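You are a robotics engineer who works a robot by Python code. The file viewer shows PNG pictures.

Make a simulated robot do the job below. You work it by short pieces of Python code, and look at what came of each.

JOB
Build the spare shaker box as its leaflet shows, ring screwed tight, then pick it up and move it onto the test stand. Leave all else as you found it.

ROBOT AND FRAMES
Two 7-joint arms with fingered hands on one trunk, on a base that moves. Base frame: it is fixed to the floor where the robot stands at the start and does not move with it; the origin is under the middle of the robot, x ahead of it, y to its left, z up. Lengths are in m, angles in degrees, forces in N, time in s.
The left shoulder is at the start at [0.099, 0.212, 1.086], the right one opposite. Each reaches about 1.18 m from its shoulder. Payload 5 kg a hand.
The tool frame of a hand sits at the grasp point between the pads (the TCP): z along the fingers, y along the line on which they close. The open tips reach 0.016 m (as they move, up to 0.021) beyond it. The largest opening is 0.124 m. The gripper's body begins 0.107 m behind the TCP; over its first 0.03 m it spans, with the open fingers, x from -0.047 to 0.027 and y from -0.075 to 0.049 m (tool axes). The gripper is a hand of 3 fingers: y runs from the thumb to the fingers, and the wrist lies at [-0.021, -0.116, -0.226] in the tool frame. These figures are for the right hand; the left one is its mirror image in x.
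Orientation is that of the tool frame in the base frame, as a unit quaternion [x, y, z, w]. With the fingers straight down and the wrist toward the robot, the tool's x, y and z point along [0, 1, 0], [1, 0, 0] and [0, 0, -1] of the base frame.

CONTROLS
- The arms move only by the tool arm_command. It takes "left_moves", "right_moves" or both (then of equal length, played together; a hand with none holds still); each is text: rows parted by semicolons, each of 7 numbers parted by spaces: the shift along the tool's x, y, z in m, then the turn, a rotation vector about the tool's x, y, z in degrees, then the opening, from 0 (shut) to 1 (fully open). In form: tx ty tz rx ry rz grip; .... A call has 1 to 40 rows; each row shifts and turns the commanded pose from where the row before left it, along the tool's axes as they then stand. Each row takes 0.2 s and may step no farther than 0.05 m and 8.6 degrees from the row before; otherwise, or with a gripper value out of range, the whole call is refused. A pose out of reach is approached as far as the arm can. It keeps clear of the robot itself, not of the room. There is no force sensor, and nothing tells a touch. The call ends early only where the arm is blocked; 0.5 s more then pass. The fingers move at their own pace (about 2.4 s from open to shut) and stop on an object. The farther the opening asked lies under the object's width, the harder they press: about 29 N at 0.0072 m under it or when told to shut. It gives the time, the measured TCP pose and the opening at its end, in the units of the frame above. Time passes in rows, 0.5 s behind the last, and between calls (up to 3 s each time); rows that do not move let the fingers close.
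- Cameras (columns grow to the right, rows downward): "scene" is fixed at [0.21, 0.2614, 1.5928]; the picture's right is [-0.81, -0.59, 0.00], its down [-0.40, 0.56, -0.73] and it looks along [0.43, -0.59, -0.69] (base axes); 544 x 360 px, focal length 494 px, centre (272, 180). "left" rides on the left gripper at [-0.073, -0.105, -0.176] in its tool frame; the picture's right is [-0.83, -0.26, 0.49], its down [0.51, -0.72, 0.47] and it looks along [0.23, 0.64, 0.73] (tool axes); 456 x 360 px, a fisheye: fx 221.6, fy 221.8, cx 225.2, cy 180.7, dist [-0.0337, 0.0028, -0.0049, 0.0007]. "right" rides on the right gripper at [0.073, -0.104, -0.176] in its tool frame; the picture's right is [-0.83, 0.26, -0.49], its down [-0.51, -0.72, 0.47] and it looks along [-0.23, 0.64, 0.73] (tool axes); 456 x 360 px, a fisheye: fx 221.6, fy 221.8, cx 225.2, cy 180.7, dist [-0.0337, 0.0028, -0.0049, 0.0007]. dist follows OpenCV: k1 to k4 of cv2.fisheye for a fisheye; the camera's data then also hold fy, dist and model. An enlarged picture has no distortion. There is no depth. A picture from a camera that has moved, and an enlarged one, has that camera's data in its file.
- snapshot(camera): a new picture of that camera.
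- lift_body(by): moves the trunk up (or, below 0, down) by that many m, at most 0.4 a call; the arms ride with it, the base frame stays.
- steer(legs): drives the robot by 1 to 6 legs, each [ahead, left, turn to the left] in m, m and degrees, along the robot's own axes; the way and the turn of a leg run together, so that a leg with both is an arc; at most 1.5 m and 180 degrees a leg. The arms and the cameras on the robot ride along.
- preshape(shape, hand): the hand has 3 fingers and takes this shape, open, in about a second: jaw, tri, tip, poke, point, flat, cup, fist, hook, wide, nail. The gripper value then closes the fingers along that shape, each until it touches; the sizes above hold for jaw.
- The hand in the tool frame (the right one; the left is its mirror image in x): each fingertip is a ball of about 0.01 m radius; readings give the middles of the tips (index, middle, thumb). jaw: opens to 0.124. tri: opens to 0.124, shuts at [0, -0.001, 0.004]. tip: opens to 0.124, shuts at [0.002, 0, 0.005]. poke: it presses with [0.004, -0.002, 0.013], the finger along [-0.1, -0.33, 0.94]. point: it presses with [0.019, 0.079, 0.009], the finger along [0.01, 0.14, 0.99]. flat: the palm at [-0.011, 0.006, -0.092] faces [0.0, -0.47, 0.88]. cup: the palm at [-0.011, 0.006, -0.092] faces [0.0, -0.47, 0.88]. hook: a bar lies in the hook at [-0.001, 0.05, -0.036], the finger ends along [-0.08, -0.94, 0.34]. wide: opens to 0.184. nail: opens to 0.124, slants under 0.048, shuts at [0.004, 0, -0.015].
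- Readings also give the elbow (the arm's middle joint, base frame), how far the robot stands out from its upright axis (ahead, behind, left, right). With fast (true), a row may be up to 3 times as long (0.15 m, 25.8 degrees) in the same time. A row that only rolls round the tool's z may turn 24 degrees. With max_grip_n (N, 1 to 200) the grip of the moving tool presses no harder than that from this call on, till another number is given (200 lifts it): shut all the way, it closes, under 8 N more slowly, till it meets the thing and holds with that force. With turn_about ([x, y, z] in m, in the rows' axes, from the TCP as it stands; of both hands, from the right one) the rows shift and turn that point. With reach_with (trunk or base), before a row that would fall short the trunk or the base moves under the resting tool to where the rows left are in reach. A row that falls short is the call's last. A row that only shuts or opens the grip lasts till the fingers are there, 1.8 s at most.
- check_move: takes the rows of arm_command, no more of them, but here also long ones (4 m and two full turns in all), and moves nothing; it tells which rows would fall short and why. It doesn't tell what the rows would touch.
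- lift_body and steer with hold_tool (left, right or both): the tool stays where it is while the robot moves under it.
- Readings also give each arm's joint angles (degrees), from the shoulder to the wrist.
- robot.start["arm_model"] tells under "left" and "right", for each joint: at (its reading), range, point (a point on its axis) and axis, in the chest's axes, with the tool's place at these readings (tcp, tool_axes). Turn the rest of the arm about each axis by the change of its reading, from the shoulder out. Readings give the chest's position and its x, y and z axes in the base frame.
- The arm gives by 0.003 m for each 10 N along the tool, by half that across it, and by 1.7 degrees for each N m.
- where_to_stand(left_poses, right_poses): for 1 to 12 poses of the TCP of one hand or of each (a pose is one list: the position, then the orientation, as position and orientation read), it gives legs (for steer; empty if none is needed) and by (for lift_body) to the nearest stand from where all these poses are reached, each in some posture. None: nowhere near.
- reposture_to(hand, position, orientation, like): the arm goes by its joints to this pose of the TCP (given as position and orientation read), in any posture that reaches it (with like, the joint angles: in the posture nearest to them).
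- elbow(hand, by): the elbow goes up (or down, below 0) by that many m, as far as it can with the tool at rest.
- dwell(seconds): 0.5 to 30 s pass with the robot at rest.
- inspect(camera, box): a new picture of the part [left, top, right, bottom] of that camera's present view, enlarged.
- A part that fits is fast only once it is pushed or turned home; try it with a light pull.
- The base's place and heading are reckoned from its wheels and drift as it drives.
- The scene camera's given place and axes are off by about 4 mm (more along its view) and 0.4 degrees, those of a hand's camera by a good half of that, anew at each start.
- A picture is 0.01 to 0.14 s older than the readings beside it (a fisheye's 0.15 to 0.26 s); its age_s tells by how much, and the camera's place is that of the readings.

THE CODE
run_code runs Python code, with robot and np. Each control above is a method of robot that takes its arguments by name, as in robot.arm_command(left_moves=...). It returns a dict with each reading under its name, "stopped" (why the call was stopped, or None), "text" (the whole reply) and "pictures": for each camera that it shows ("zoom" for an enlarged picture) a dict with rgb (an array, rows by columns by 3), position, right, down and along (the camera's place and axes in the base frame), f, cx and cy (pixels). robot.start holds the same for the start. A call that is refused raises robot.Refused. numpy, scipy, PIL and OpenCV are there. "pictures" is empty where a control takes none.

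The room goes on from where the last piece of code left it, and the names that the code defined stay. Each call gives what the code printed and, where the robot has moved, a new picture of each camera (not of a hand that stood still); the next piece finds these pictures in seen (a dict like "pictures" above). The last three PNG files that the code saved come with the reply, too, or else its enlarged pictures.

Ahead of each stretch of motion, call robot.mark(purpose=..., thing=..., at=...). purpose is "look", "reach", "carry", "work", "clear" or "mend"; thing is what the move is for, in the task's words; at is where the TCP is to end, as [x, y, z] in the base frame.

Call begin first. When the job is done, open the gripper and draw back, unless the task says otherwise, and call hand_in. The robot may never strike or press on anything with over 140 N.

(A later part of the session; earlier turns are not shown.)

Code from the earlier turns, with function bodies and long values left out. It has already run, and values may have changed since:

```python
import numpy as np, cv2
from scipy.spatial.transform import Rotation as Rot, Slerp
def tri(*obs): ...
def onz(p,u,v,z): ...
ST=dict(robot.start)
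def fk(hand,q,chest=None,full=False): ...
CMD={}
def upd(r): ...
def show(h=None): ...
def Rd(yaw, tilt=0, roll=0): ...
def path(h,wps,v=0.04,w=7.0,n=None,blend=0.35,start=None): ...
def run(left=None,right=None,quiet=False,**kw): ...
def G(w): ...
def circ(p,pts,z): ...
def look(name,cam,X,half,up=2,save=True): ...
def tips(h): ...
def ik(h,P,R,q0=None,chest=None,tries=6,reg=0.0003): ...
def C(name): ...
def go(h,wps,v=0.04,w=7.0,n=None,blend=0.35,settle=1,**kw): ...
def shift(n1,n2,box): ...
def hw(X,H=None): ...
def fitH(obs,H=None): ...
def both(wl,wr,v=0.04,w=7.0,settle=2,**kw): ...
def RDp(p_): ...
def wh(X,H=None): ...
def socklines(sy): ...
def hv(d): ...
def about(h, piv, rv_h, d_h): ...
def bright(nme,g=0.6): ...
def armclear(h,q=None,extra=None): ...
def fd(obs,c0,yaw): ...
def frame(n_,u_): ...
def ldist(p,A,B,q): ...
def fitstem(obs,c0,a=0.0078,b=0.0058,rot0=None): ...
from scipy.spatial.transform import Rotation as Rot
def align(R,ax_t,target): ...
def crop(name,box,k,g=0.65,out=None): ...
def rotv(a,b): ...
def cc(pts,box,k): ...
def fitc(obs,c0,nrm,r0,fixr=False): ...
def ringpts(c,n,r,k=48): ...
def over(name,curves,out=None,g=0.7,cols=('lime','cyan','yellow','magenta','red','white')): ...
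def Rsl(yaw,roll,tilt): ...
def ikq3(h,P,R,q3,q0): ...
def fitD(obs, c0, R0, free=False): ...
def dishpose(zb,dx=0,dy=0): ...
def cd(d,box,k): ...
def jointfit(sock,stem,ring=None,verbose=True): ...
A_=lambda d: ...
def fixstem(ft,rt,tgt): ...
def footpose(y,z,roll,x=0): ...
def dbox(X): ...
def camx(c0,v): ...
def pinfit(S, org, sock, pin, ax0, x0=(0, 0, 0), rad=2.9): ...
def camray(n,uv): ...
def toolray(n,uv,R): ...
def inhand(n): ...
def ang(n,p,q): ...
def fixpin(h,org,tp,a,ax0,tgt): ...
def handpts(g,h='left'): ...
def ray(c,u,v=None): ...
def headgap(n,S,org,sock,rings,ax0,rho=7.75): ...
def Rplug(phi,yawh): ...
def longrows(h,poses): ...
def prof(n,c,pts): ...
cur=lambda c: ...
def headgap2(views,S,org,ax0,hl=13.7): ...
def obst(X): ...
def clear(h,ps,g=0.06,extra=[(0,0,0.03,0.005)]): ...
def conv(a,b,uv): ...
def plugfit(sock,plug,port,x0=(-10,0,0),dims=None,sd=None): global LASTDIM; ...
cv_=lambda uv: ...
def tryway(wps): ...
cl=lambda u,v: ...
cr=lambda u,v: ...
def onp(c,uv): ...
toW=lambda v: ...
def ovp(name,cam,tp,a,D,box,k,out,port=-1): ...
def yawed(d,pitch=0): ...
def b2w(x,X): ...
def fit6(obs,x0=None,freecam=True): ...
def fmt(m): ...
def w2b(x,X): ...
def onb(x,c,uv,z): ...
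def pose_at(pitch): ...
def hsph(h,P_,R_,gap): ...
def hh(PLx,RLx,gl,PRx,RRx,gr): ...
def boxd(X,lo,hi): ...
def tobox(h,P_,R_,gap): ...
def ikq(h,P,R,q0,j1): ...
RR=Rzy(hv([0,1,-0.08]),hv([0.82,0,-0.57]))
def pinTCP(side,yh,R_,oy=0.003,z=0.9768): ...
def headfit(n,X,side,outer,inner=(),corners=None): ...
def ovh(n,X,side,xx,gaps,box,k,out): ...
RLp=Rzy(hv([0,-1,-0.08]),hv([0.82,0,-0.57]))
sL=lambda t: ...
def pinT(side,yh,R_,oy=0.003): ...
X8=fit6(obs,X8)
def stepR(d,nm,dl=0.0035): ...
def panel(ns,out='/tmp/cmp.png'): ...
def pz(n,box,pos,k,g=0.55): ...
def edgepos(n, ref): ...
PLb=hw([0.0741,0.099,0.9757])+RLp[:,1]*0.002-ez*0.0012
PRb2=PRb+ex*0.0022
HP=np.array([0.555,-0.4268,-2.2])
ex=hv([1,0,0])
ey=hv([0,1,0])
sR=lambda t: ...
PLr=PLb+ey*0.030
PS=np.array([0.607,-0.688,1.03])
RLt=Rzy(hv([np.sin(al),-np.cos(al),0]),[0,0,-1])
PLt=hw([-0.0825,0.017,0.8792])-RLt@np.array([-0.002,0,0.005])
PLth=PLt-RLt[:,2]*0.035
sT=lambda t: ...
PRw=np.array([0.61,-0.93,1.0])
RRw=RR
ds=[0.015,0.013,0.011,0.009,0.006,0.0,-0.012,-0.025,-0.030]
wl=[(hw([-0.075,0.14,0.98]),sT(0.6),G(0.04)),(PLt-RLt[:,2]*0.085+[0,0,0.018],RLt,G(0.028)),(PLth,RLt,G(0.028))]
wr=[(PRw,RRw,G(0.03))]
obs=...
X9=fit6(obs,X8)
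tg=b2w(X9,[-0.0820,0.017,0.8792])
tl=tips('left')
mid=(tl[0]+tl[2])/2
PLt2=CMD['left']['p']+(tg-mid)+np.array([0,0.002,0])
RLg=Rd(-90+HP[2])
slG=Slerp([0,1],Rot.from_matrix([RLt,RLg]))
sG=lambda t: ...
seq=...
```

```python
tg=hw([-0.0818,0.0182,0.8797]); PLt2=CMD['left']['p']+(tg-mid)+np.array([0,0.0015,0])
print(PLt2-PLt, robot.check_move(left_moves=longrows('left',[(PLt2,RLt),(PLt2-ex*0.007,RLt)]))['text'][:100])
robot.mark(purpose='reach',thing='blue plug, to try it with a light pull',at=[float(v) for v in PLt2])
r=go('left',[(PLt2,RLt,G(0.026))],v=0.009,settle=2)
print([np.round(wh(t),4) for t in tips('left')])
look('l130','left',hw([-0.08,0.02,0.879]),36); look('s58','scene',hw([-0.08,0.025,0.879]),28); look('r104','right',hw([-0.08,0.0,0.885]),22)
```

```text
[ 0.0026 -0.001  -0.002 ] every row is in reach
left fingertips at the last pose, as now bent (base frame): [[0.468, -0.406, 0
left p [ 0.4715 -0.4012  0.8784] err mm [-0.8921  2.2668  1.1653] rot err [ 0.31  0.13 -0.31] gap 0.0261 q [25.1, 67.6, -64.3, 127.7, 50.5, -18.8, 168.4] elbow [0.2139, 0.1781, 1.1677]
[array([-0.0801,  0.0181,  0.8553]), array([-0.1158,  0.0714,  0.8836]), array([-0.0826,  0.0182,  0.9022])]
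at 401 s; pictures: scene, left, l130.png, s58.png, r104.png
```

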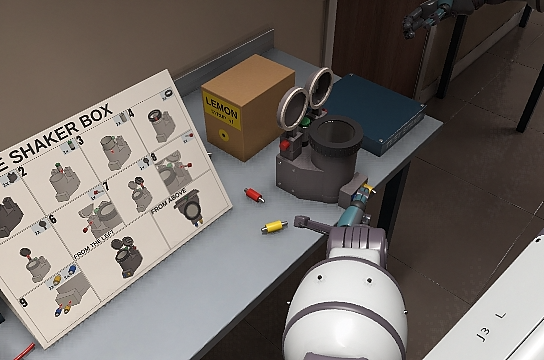

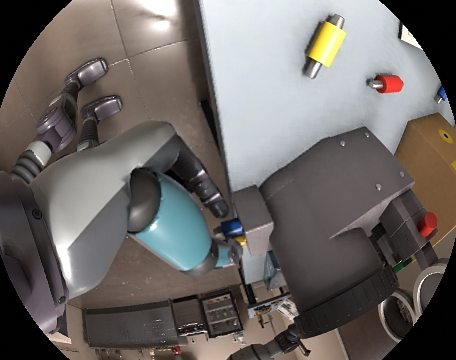

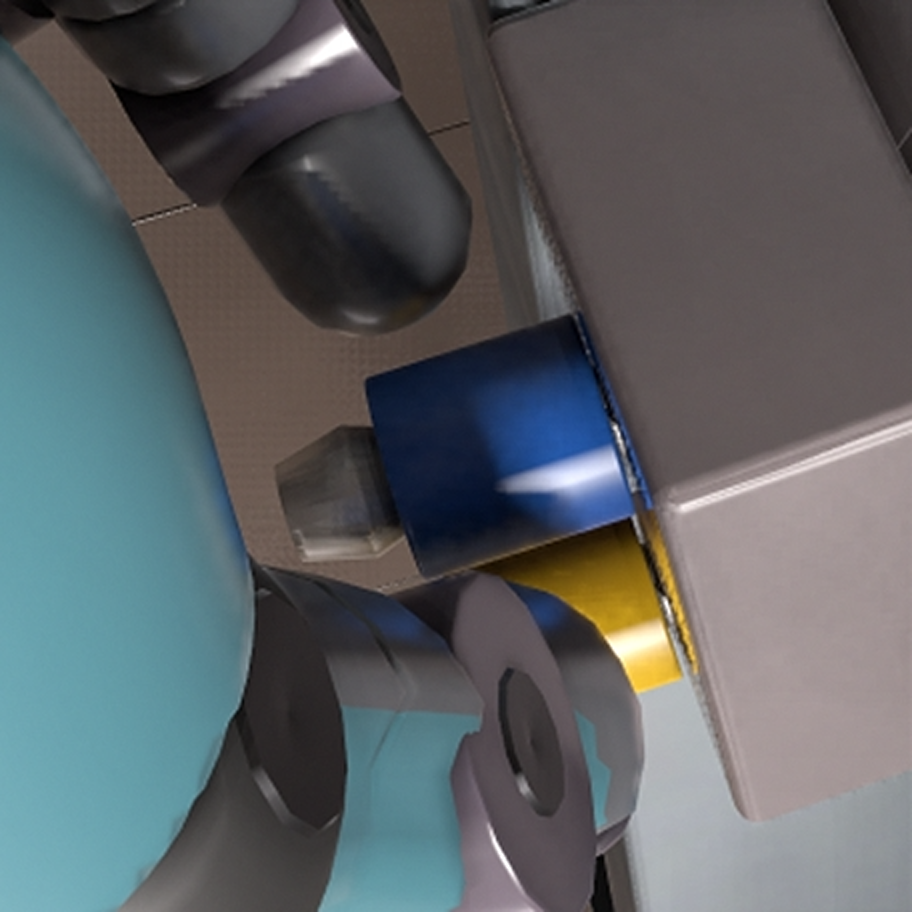

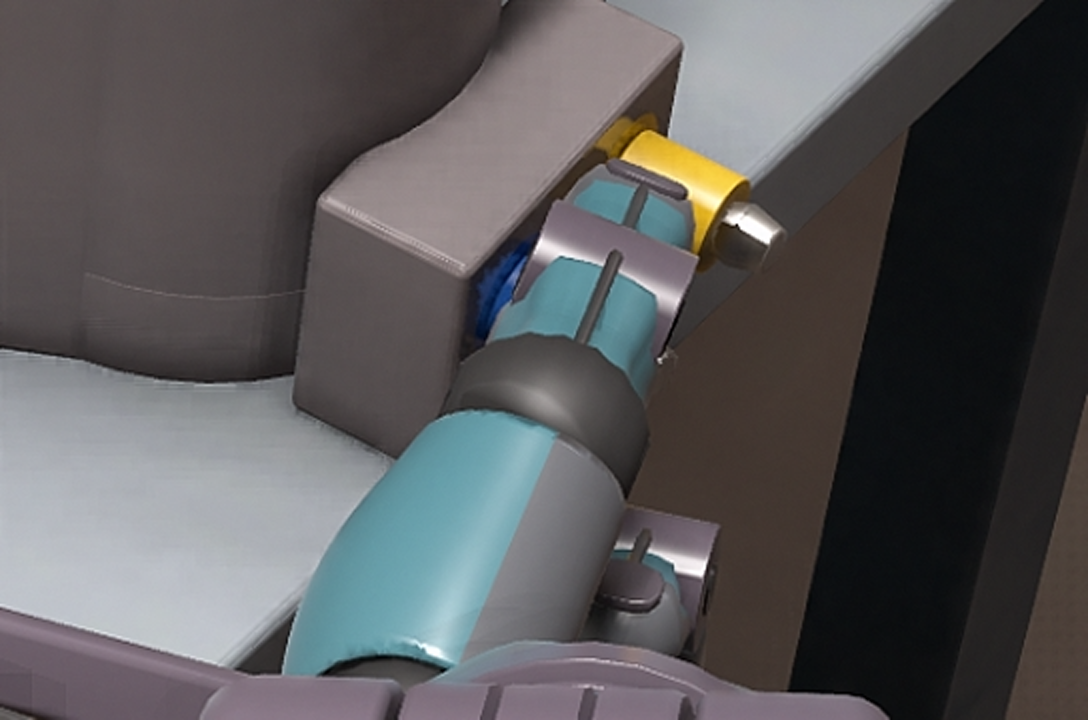

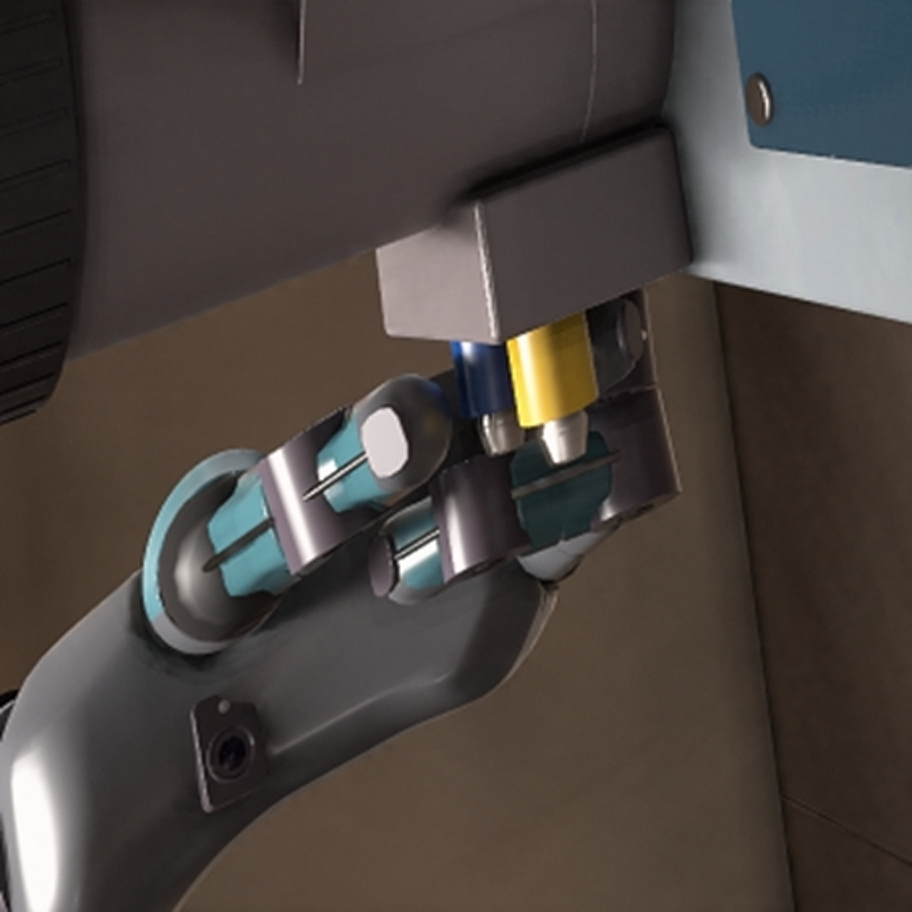

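```python
Pq=PLt2+ex*0.0025
robot.mark(purpose='work',thing='try the blue plug with a light pull',at=[float(v) for v in Pq-ex*0.005])
r=run(left=[(Pq,RLt,G(0.026)),(Pq,RLt,G(0.026)),(Pq,RLt,0.0),(Pq,RLt,0.0)],max_grip_n=4)
print([np.round(wh(t),4) for t in tips('left')])
look('l131','left',hw([-0.08,0.02,0.879]),36); look('s59','scene',hw([-0.08,0.025,0.879]),28)
```

```text
left p [ 0.4749 -0.4016  0.8781] err mm [0.0097 1.9628 0.8653] rot err [0.39 0.14 0.02] gap 0.0098 q [24.0, 67.3, -62.5, 127.6, 52.2, -19.4, 166.6] elbow [0.2097, 0.1763, 1.1594]
[array([-0.0761,  0.0179,  0.8628]), array([-0.1162,  0.0789,  0.8828]), array([-0.0792,  0.0181,  0.8956])]
at 403 s; pictures: scene, left, l131.png, s59.png
```

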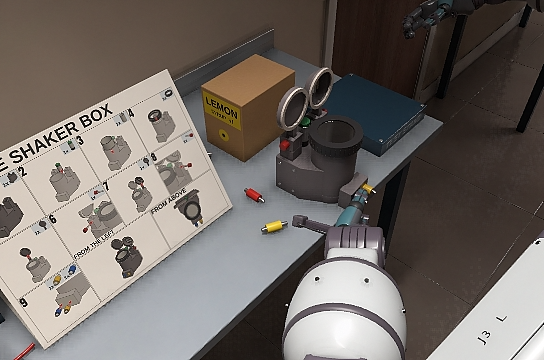

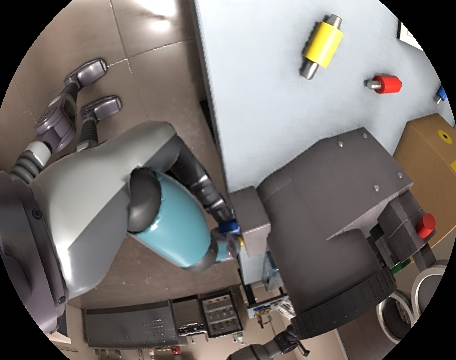

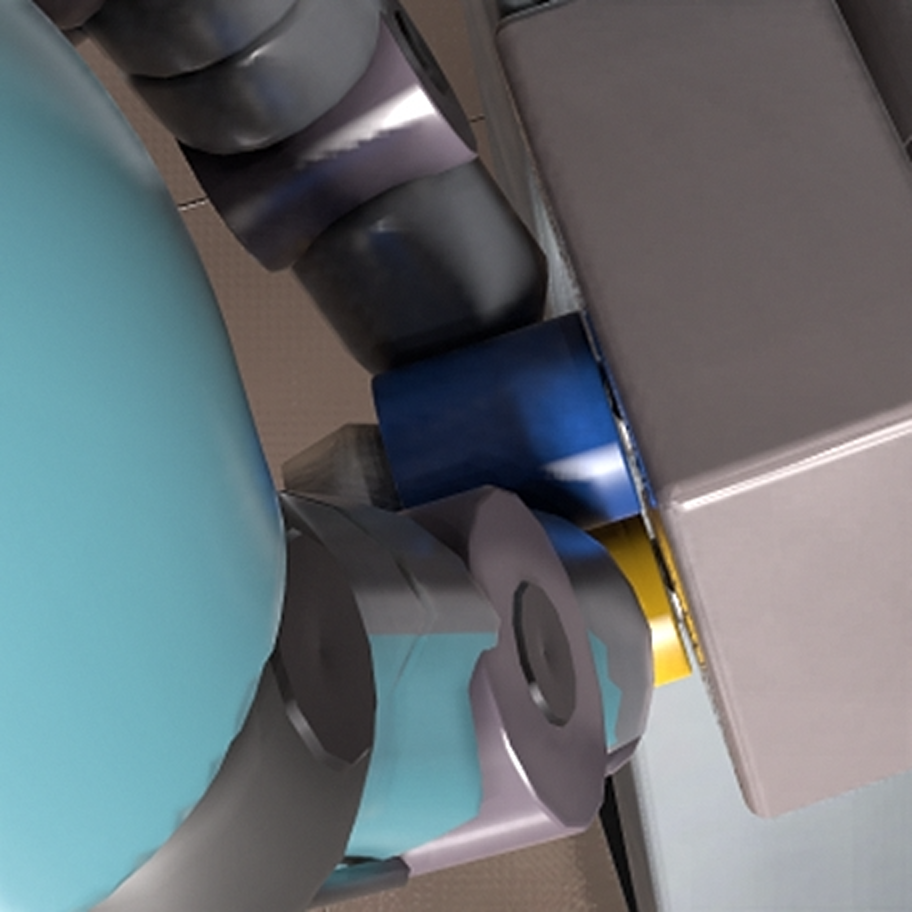

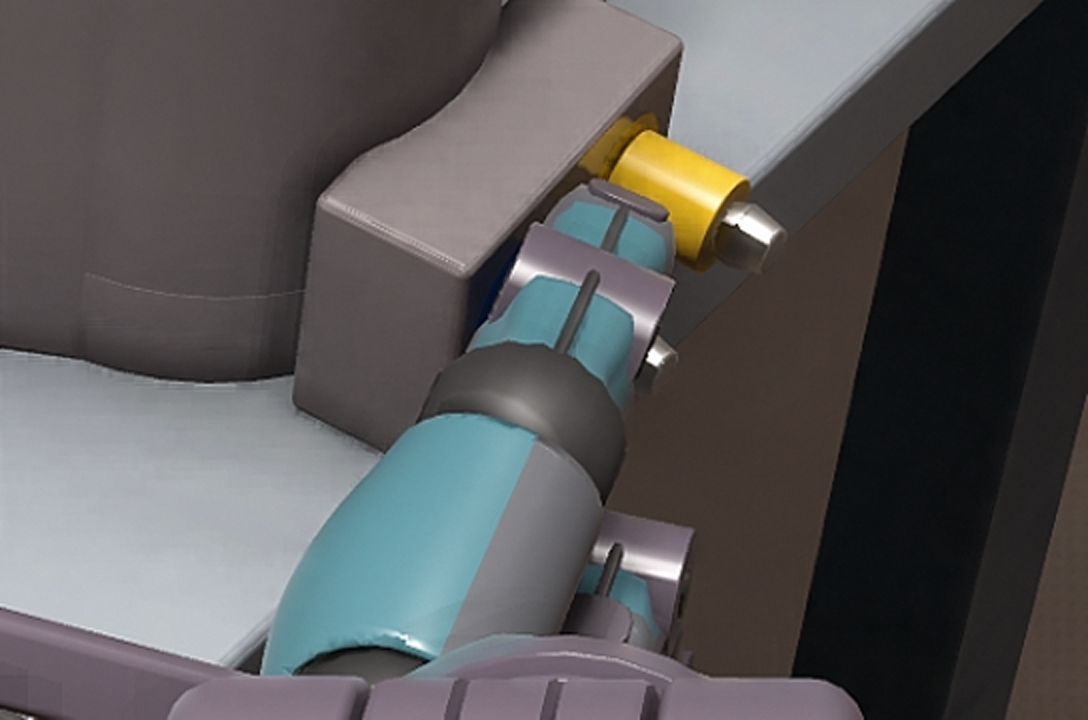

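```python
r=run(left=[(Pq-ex*d,RLt,0.0) for d in (0.001,0.002,0.003,0.004,0.0045,0.0045,0.0045)])
print([np.round(wh(t),4) for t in tips('left')])
look('l132','left',hw([-0.08,0.02,0.879]),36); look('s60','scene',hw([-0.08,0.025,0.879]),28)
print(shift('s59','s60',(300,150,480,420)))
```

```text
left p [ 0.4696 -0.4018  0.8774] err mm [-0.7936  1.59    0.1653] rot err [ 0.32  0.05 -0.39] gap 0.0092 q [15.4, 65.4, -52.8, 128.0, 55.7, -22.6, 160.6] elbow [0.1868, 0.1746, 1.1438]
[array([-0.0814,  0.0175,  0.8621]), array([-0.1199,  0.0794,  0.8814]), array([-0.0846,  0.0177,  0.8949])]
(array([19.88,  8.1 ]), 0.968)
at 405 s; pictures: scene, left, l132.png, s60.png
```

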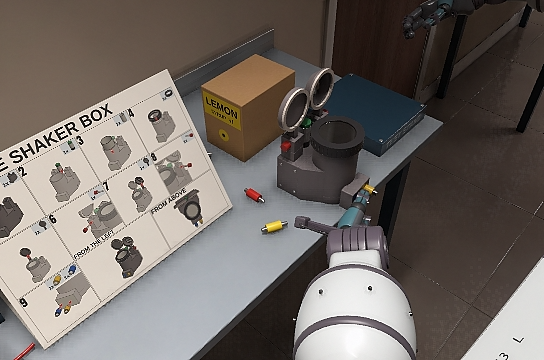

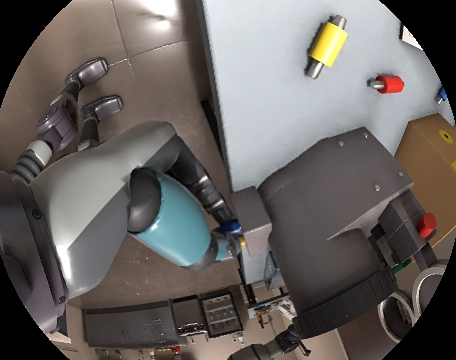

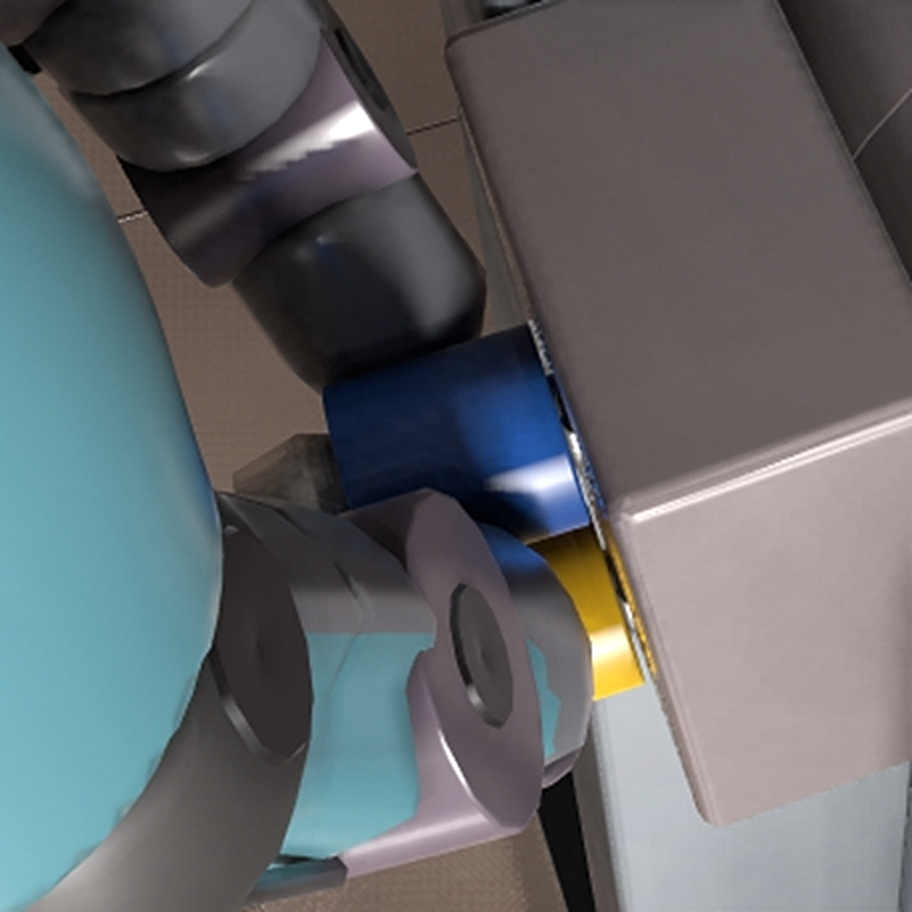

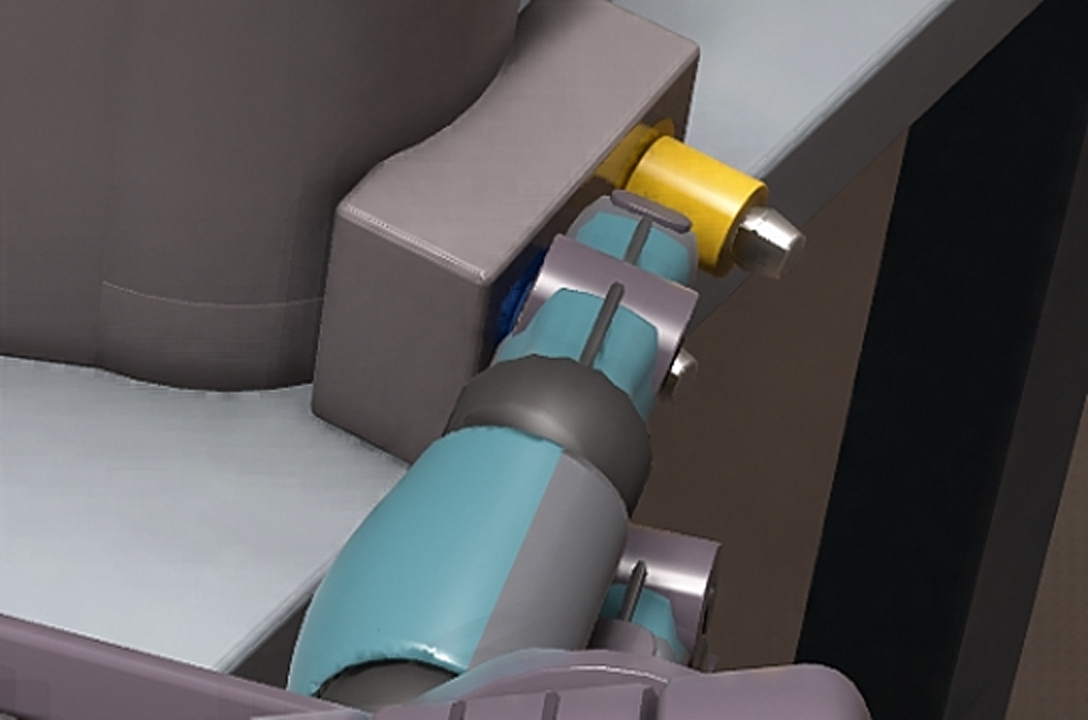

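```python
HP=np.array([0.5515,-0.4268,-1.9]); ex=hv([1,0,0]); ey=hv([0,1,0])
RLg=Rd(-90+HP[2]); Pn=CMD['left']['p'].copy()
qa=np.array(ST['left_joint angles']); PLh2=hw([0,0,1.055])
qb=ik('left',PLh2,RLg,q0=[67,55,-68,126,83,-60,-19],tries=1)[0]; print(np.round(qb))
Ra=fk('left',qa)[1]
def Rq(t):
    Rr_=fk('left',qa+(qb-qa)*t)[1]; return Rot.from_rotvec((1-t)*Rot.from_matrix(RLt@Ra.T).as_rotvec()).as_matrix()@Rr_
for t in (0.2,0.4,0.6,0.8): print(t,np.round(Rq(t)[:,2],2),np.round(Rq(t)[:,1],2),np.round(wh(fk('left',qa+(qb-qa)*t)[0]),3))
g26=G(0.026)
wl=[(Pn-RLt[:,2]*0.04,RLt,g26),(hw([-0.105,0.095,0.93]),Rq(0.15),g26),(hw([-0.075,0.115,0.99]),Rq(0.4),g26),(hw([-0.05,0.09,1.04]),Rq(0.65),G(0.04)),(hw([-0.025,0.04,1.062]),Rq(0.87),G(0.07)),(PLh2,RLg,G(0.09))]
stL=dict(p=Pn,R=RLt,g=g26); psL=path('left',wl,v=0.035,w=8,start=stL)
fut=[(hw([0,0,0.993]),RLg),(hw([0,0,1.06]),RLg),(PS+[0,0,0.03],Rd(-96)),(PS,Rd(-96))]
print(len(psL),robot.check_move(left_moves=longrows('left',[(p_[0],p_[1]) for p_ in psL]+fut))['text'][:250])
for i,p_ in enumerate(psL): print(i,np.round(wh(p_[0]),3),min(tobox('left',p_[0],p_[1],p_[2]*0.124).items(),key=lambda kv:kv[1]),clear('left',[p_],g=p_[2])['table'][0],end=' | ')
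RLb=Rd(90+HP[2]); print(ik('left',hw([0,0,0.993]),RLb,q0=qa,tries=1)[:3],ik('left',PS,RLb,q0=qa,tries=1)[:3])
```

```text
[ 73.  55. -69. 125.  89. -62. -22.]
0.2 [-0.09 -0.99 -0.12] [ 0.46  0.07 -0.88] [-0.065 -0.012  0.914]
0.4 [-0.41 -0.83 -0.38] [ 0.8  -0.12 -0.59] [-0.058 -0.03   0.945]
0.6 [-0.51 -0.52 -0.69] [ 0.83 -0.49 -0.25] [-0.05  -0.029  0.974]
0.8 [-0.35 -0.19 -0.92] [ 0.52 -0.86 -0.02] [-0.03  -0.015  1.008]
27 every row is in reach
left fingertips at the last pose, as now bent (base frame): [[0.602, -0.702, 1.024], [0.62, -0.685, 1.096], [0.608, -0.669, 1.026]]
0 [-0.087  0.036  0.877] ('plugs', -0.0097) 0.005 | 1 [-0.095  0.059  0.88 ] ('plugs', 0.0094) 0.015 | 2 [-0.099  0.071  0.895] ('plugs', 0.0221) 0.022 | 3 [-0.101  0.081  0.91 ] ('plugs', 0.0341) 0.027 | 4 [-0.103  0.091  0.925] ('plugs', 0.0446) 0.035 | 5 [-0.101  0.097  0.937] ('plugs', 0.0529) 0.045 | 6 [-0.096  0.101  0.947] ('ring', 0.0579) 0.052 | 7 [-0.091  0.104  0.957] ('ring', 0.0558) 0.06 | 8 [-0.086  0.108  0.968] ('ring', 0.0541) 0.073 | 9 [-0.081  0.11   0.978] ('ring', 0.0522) 0.087 | 10 [-0.076  0.111  0.987] ('ring', 0.0492) 0.101 | 11 [-0.072  0.11   0.996] ('ring', 0.0444) 0.111 | 12 [-0.068  0.108  1.005] ('ring', 0.0381) 0.12 | 13 [-0.064  0.104  1.013] ('ring', 0.031) 0.129 | 14 [-0.059  0.099  1.021] ('ring', 0.0263) 0.139 | 15 [-0.055  0.095  1.029] ('ring', 0.0248) 0.148 | 16 [-0.051  0.09   1.036] ('ring', 0.0239) 0.157 | 17 [-0.047  0.083  1.042] ('ring', 0.0193) 0.162 | 18 [-0.042  0.075  1.047] ('ring', 0.0196) 0.166 | 19 [-0.038  0.066  1.051] ('ring', 0.0251) 0.168 | 20 [-0.033  0.056  1.055] ('dish', 0.0293) 0.171 | 21 [-0.029  0.047  1.059] ('dish', 0.0327) 0.174 | 22 [-0.023  0.037  1.06 ] ('dish', 0.0357) 0.175 | 23 [-0.016  0.026  1.059] ('dish', 0.0344) 0.174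 | 24 [-0.008  0.013  1.057] ('dish', 0.035) 0.171 | 25 [-0.003  0.004  1.056] ('dish', 0.0367) 0.17 | 26 [0.    0.    1.055] ('ring', 0.0366) 0.169 | (array([  91.8346,   29.9363,  -98.261 ,  116.6223,   80.2246, -115.    ,  172.    ]), np.float64(0.004629484145669227), np.float64(12.01006097844273)) (array([ 122.518 ,  -16.4293, -131.027 ,   80.4875,  120.7299,  -88.2815,  172.    ]), np.float64(5.017569435100525e-05), np.float64(0.1751603480435602))
at 405 s; pictures: scene
```

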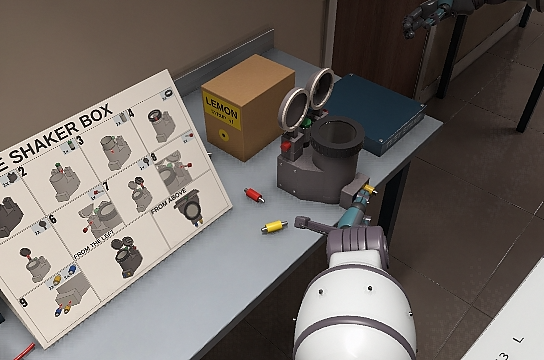

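```python
robot.mark(purpose='clear',thing='blue plug',at=[float(v) for v in Pn-RLt[:,2]*0.04])
r=run(left=[(Pn,RLt,g26)],quiet=True,max_grip_n=29); print(ST['left_fingertips'])
robot.mark(purpose='reach',thing='shaker box, by its ring',at=[float(v) for v in hw([0,0,0.993])])
ps=[(Pn-RLt[:,2]*0.006,RLt,g26)]+psL
r=run(left=ps)
r=upd(robot.preshape(shape='tri',hand='left')); CMD['left']['g']=1.0; show('left'); print(ST['left_fingertips'])
look('l133','left',hw([0.0,0.0,0.96]),95); look('r105','right',hw([0.02,-0.05,0.98]),55); look('l134','left',hw([-0.075,0,0.879]),32)
```

```text
[[-0.0024, 0.023, 0.0047], [0.0134, -0.004, -0.0577], [-0.0003, -0.0253, 0.0038]]
left p [ 0.5516 -0.4251  1.0568] err mm [0.1 1.7 1.8] rot err [ 0.12  0.34 -0.05] gap 0.0916 q [58.8, 49.7, -52.0, 124.3, 84.8, -73.1, -22.6] elbow [0.3967, 0.0754, 1.1645]
left p [ 0.5512 -0.4251  1.0565] err mm [-0.3  1.7  1.5] rot err [ 0.01  0.34 -0.05] gap 0.1123 q [58.7, 49.7, -52.0, 124.4, 84.8, -73.0, -22.6] elbow [0.3967, 0.0754, 1.1645]
[[-0.0121, 0.0717, 0.0039], [0.0131, 0.063, 0.0058], [0.0001, -0.0721, 0.0019]]
at 414 s; pictures: scene, left, l133.png, r105.png, l134.png
```

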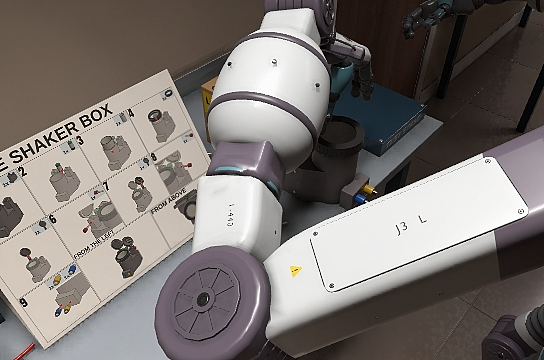

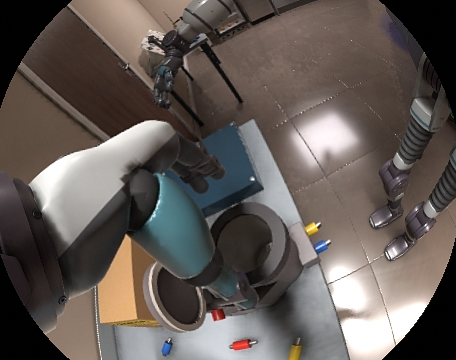

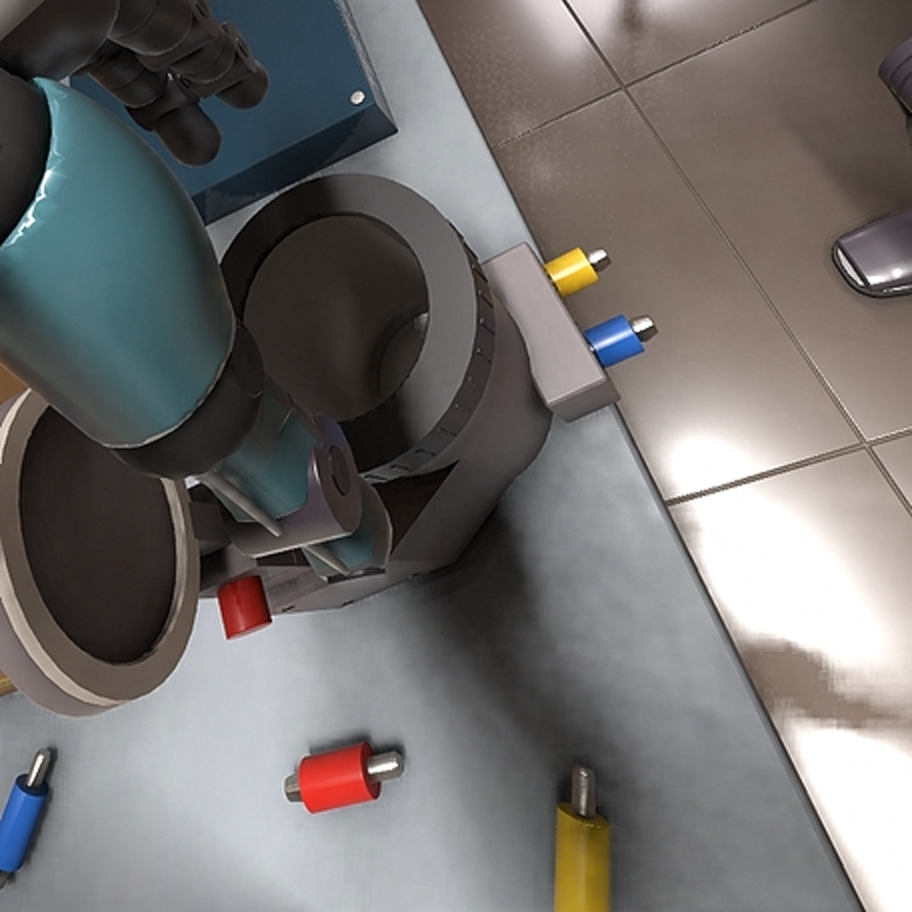

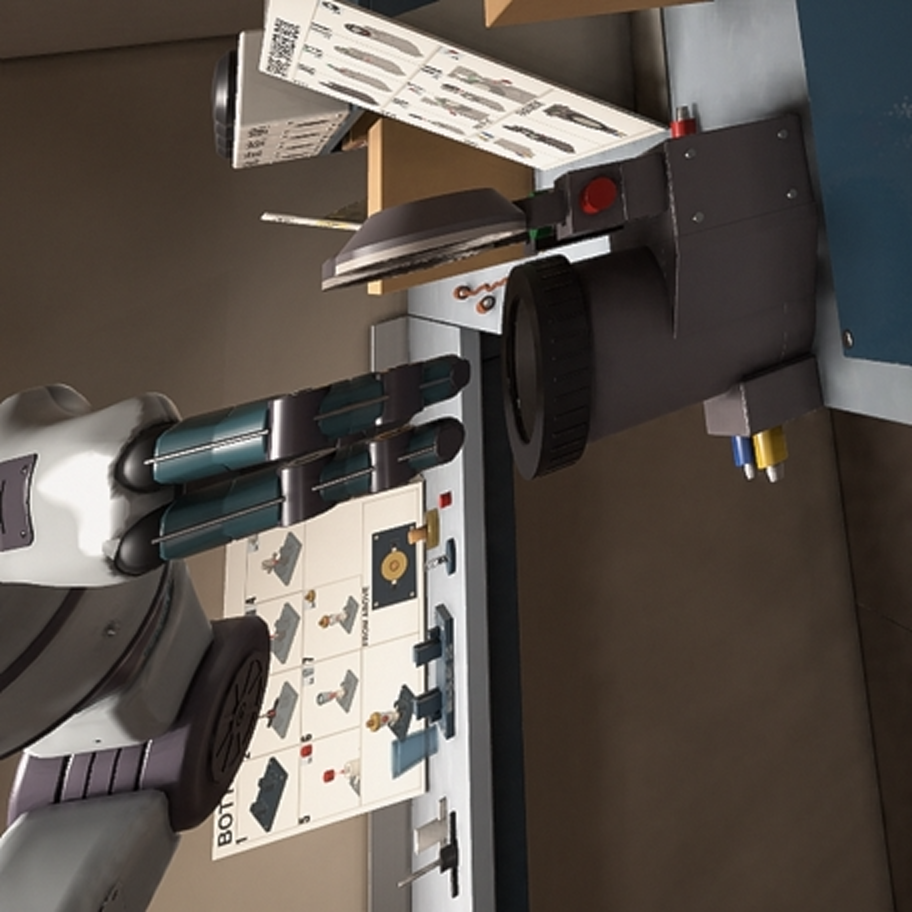

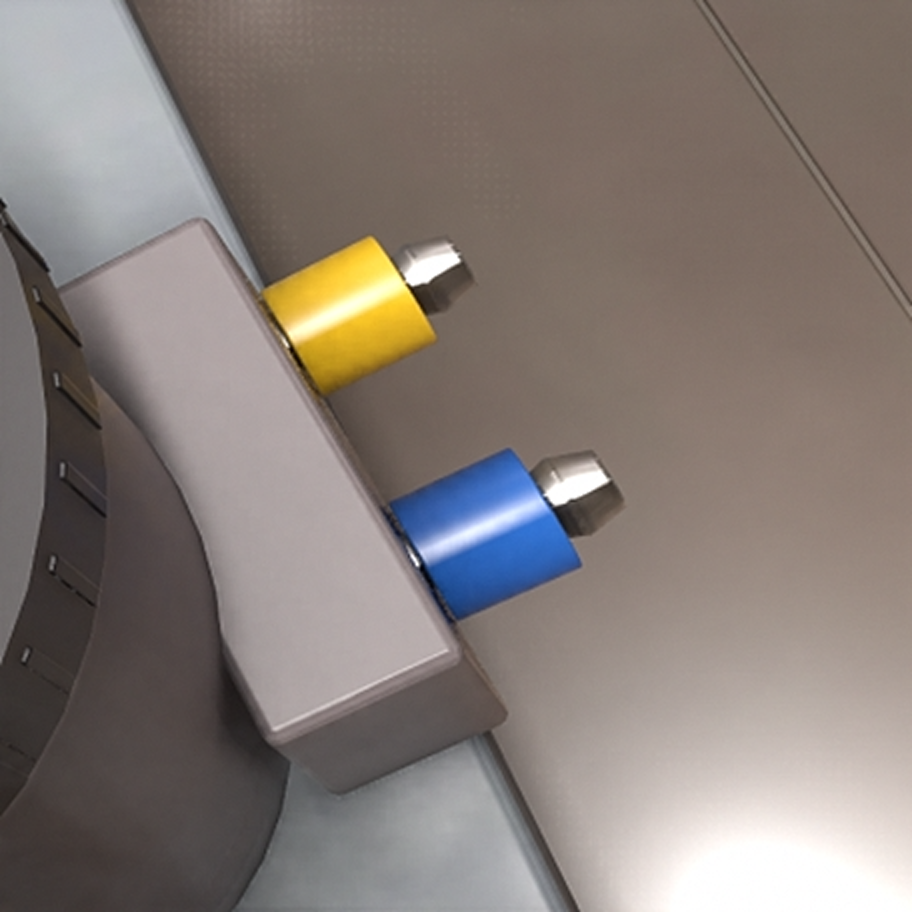

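```python
c=C('l133')
print(circ(c,[(350,173),(420,195),(463,255),(477,330),(460,400),(420,450),(270,195),(230,250)],1.003)[:2],circ(c,[(350,213),(400,235),(427,300),(415,370),(370,412),(290,235),(250,290)],1.003)[:2])
obs={'l134':{'top-':(207,218),'top+':(461,655),'back+':(270,742),'bot+':(508,719),'bb+':(341,794)},
'r105':{'sc1r':(689,154),'sc2r':(698,218),'sc3r':(783,135),'sc4r':(792,194)}}
X10=fit6(obs,X8)
print(fitH([(C('l134'),{'blk top-':(207,218),'blk top+':(461,655),'blk bot':(508,719)}),(C('r105'),{})]))
look('r106','right',np.array([0.62,-0.69,0.889]),95); look('l135','left',np.array([0.6,-0.68,0.889]),60)
```

```text
(array([ 0.5546, -0.4252]), np.float64(0.05307775973410088)) (array([ 0.5526, -0.4249]), np.float64(0.0355399307316457))
pose [ 553.4 -425.7  855.     0.1    0.3   -2.1] res [ 0.  -0.1 -0.  -0.1  0.   0.  -0.2 -0.1 -0.2  0.4  0.4 -0.3  0.1  0.2 -0.1 -0.2 -0.   0.1  0.   0.2 -0.  -0.   0.4  0.2 -0.2 -0.1 -0.3 -0.4  0.   0.3]
(array([ 0.5532, -0.4254, -1.7992]), array([ 0.3,  0.6,  0.8,  1.2, -1.1, -1.9]))
at 414 s; pictures: r106.png, l135.png
```

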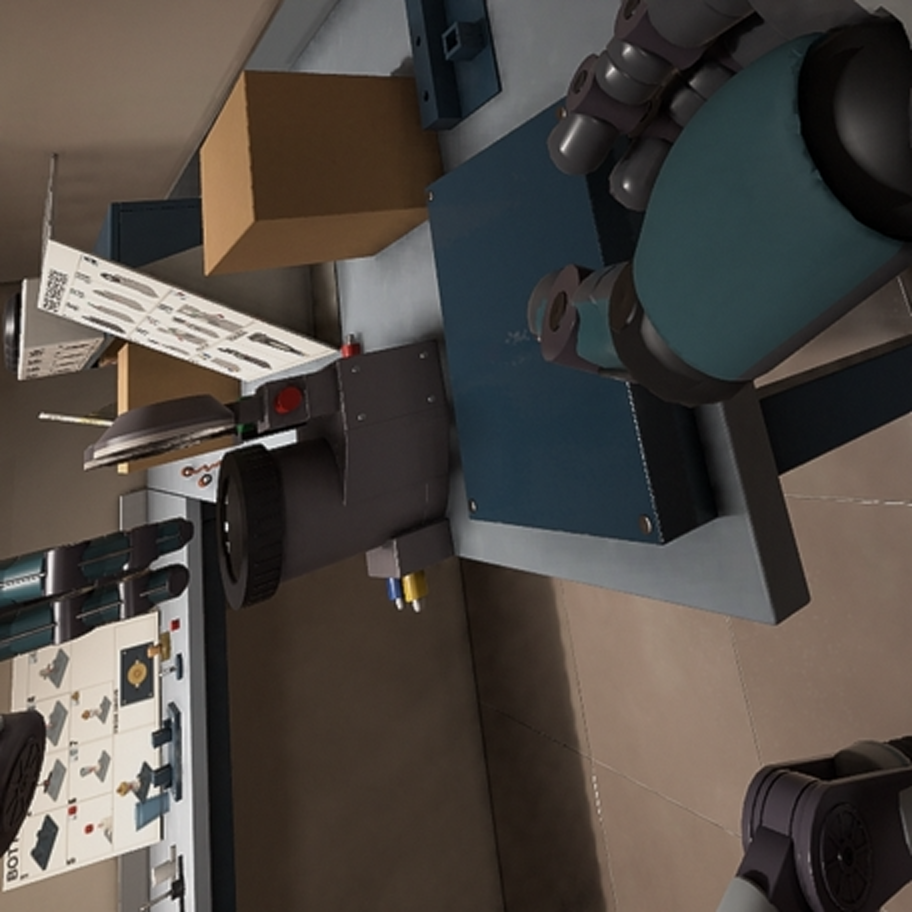

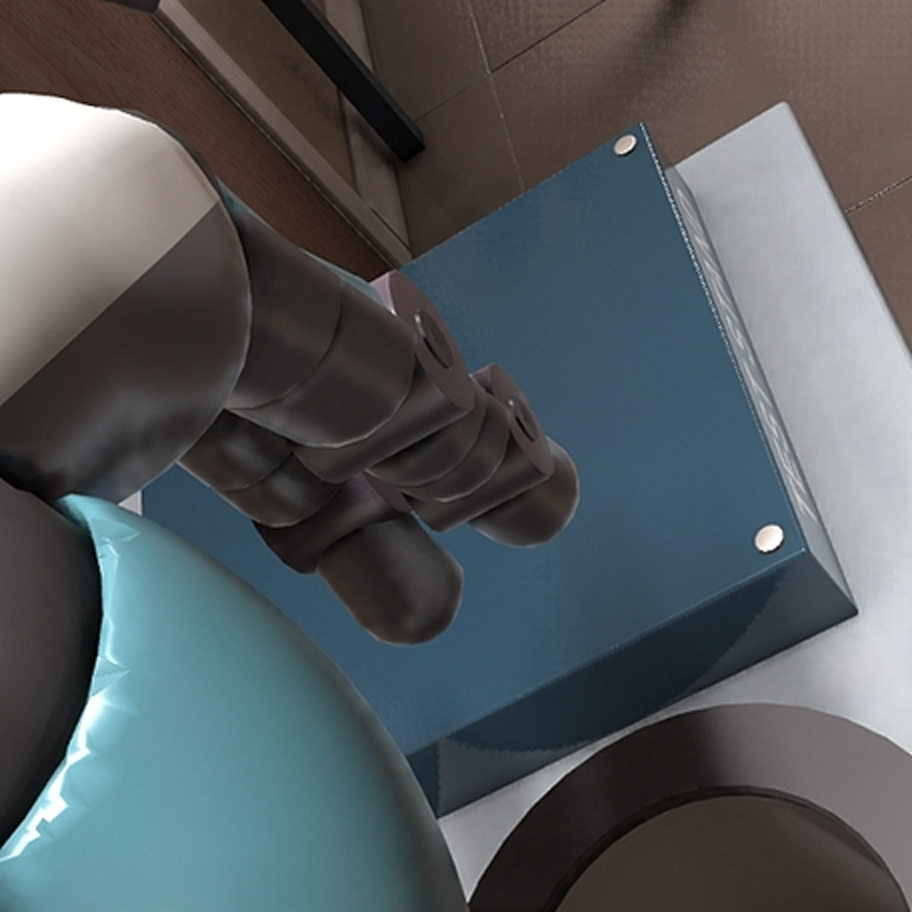

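```python
a_,b_=C('l135'),C('r106')
FL=tri((a_,803,552),(b_,470,517)); FR=tri((a_,641,121),(b_,664,544)); print(FL,FR)
print(tri((a_,768,538),(b_,473,506)),tri((a_,624,145),(b_,646,525)))
zs=(FL[0][2]+FR[0][2])/2
BL=onz(b_,427,189,zs); print(BL, onz(a_,858,611,0.851), onz(b_,718,516,0.851))
u=(FL[0]-FR[0]); u[2]=0; Wd=np.linalg.norm(u); u/=Wd; v=np.array([u[1],-u[0],0]); print(Wd,np.degrees(np.arctan2(v[1],v[0])),(BL-FL[0])@v)
```

```text
(array([ 0.5177, -0.5776,  0.8892]), array([0.0002, 0.0002])) (array([ 0.495 , -0.7762,  0.8891]), array([0.0005, 0.0005]))
(array([ 0.5241, -0.5873,  0.8903]), array([0.0003, 0.0003])) (array([ 0.504 , -0.7685,  0.8907]), array([0.0007, 0.0007]))
[ 0.7423 -0.6056  0.8891] [ 0.5163 -0.5778  0.851 ] [ 0.4948 -0.7759  0.851 ]
0.19982981451485665 -6.522493647530292 0.22637702201263019
at 414 s; pictures: none, as the robot has not moved
```

```python
HP=np.array([0.5535,-0.4253,-1.9])
Pg=hw([0.003,0.0,0.9965])+np.array([0.0003,-0.0008,-0.0005])
robot.mark(purpose='reach',thing='shaker box, by its ring',at=[float(v) for v in Pg])
r=go('left',[(Pg+[0,0,0.03],RLg,1.0),(Pg,RLg,G(0.118))],v=0.015,settle=1,max_grip_n=30)
print([np.round(wh(t),4) for t in tips('left')])
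look('r107','right',hw([0.02,-0.05,0.98]),40); look('l136','left',hw([0.0,0.0,0.97]),110)
```

```text
left p [ 0.5562 -0.4248  0.9977] err mm [-0.5984  1.3995  1.7   ] rot err [ 0.01  0.34 -0.05] gap 0.1151 q [54.3, 49.5, -53.9, 121.6, 81.2, -69.4, -26.7] elbow [0.3784, 0.0746, 1.1445]
[array([-0.0099, -0.0688,  0.9932]), array([ 0.0142, -0.069 ,  0.9934]), array([0.003 , 0.0711, 0.995 ])]
at 416 s; pictures: scene, left, r107.png, l136.png
```

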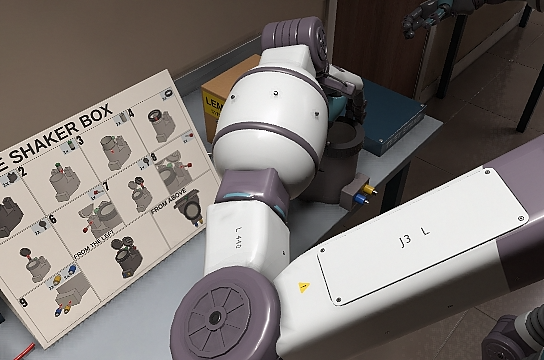

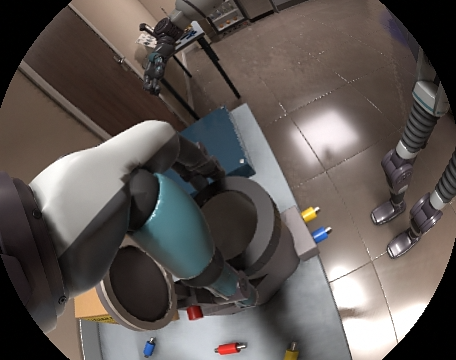

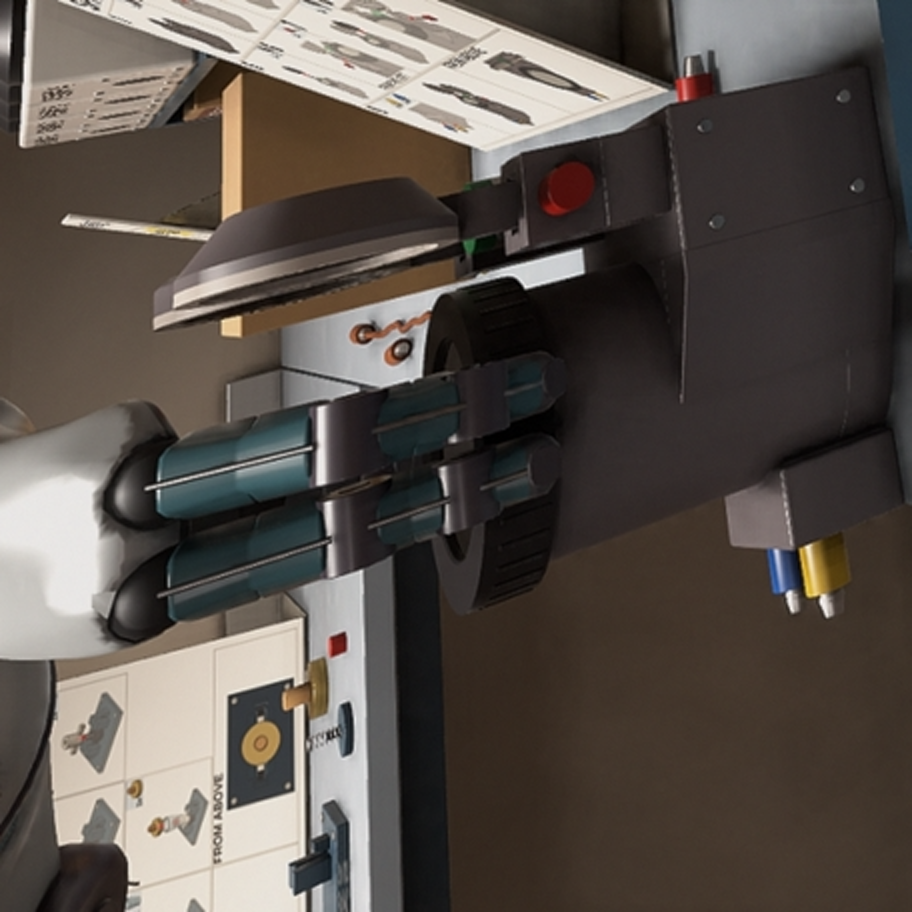

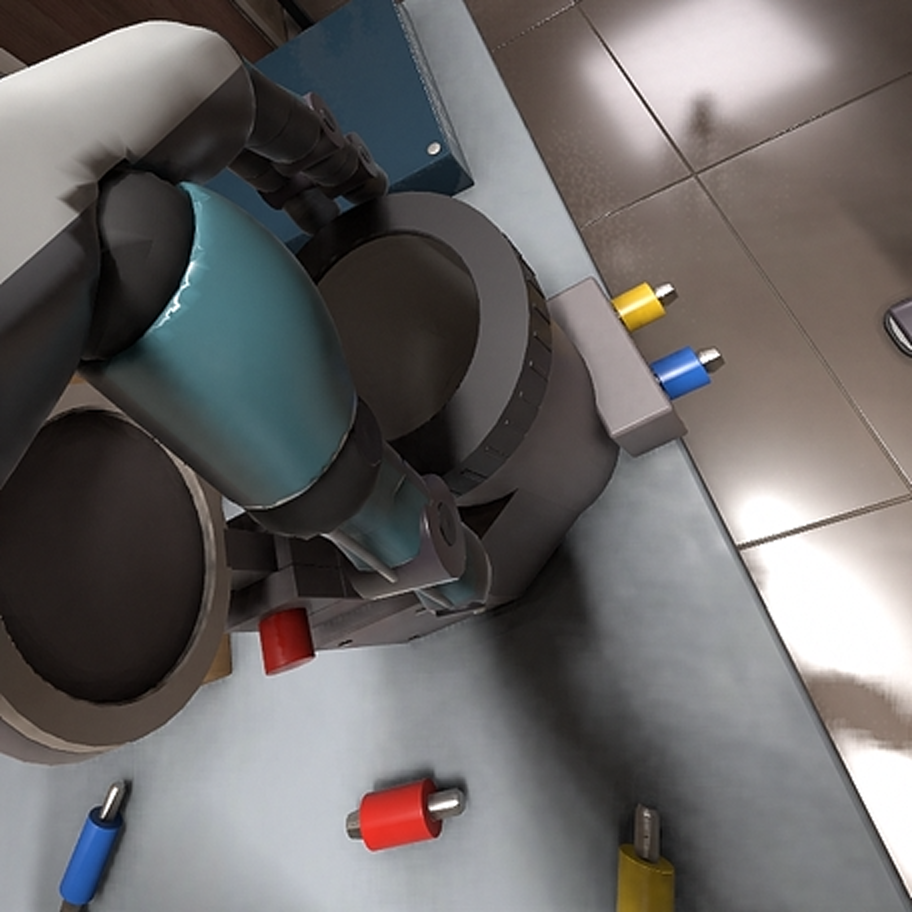

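```python
gC=G(0.085)
r=run(left=[(Pg,RLg,gC),(Pg,RLg,gC),(Pg,RLg,gC)],max_grip_n=30)
print([np.round(wh(t),4) for t in tips('left')])
look('r108','right',hw([0.02,-0.05,0.98]),40,save=False)
robot.mark(purpose='carry',thing='shaker box onto the test stand',at=[0.609,-0.688,1.035])
r=run(left=[(Pg+[0,0,d],RLg,gC) for d in (0.001,0.003,0.006,0.010,0.014,0.016)])
print([np.round(wh(t),4) for t in tips('left')])
look('r109','right',hw([0.02,-0.05,0.98]),40); look('l137','left',hw([0.0,0.0,0.97]),110)
```

```text
left p [ 0.5559 -0.4243  0.9974] err mm [-0.8984  1.8995  1.4   ] rot err [ 0.12  0.34 -0.05] gap 0.0971 q [54.3, 49.5, -54.0, 121.6, 81.2, -69.4, -26.7] elbow [0.3784, 0.0746, 1.1445]
[array([-0.0095, -0.0584,  0.9926]), array([ 0.0155, -0.0565,  0.9923]), array([0.0028, 0.0584, 0.994 ])]
left p [ 0.5569 -0.4253  1.0137] err mm [0.1016 0.8995 1.7   ] rot err [ 0.    0.23 -0.05] gap 0.0972 q [56.2, 49.9, -54.1, 122.4, 82.4, -69.8, -25.7] elbow [0.3828, 0.076, 1.1502]
[array([-0.0096, -0.0591,  1.0084]), array([ 0.0154, -0.0583,  1.009 ]), array([0.0035, 0.0561, 1.0093])]
at 419 s; pictures: scene, left, r109.png, l137.png
```

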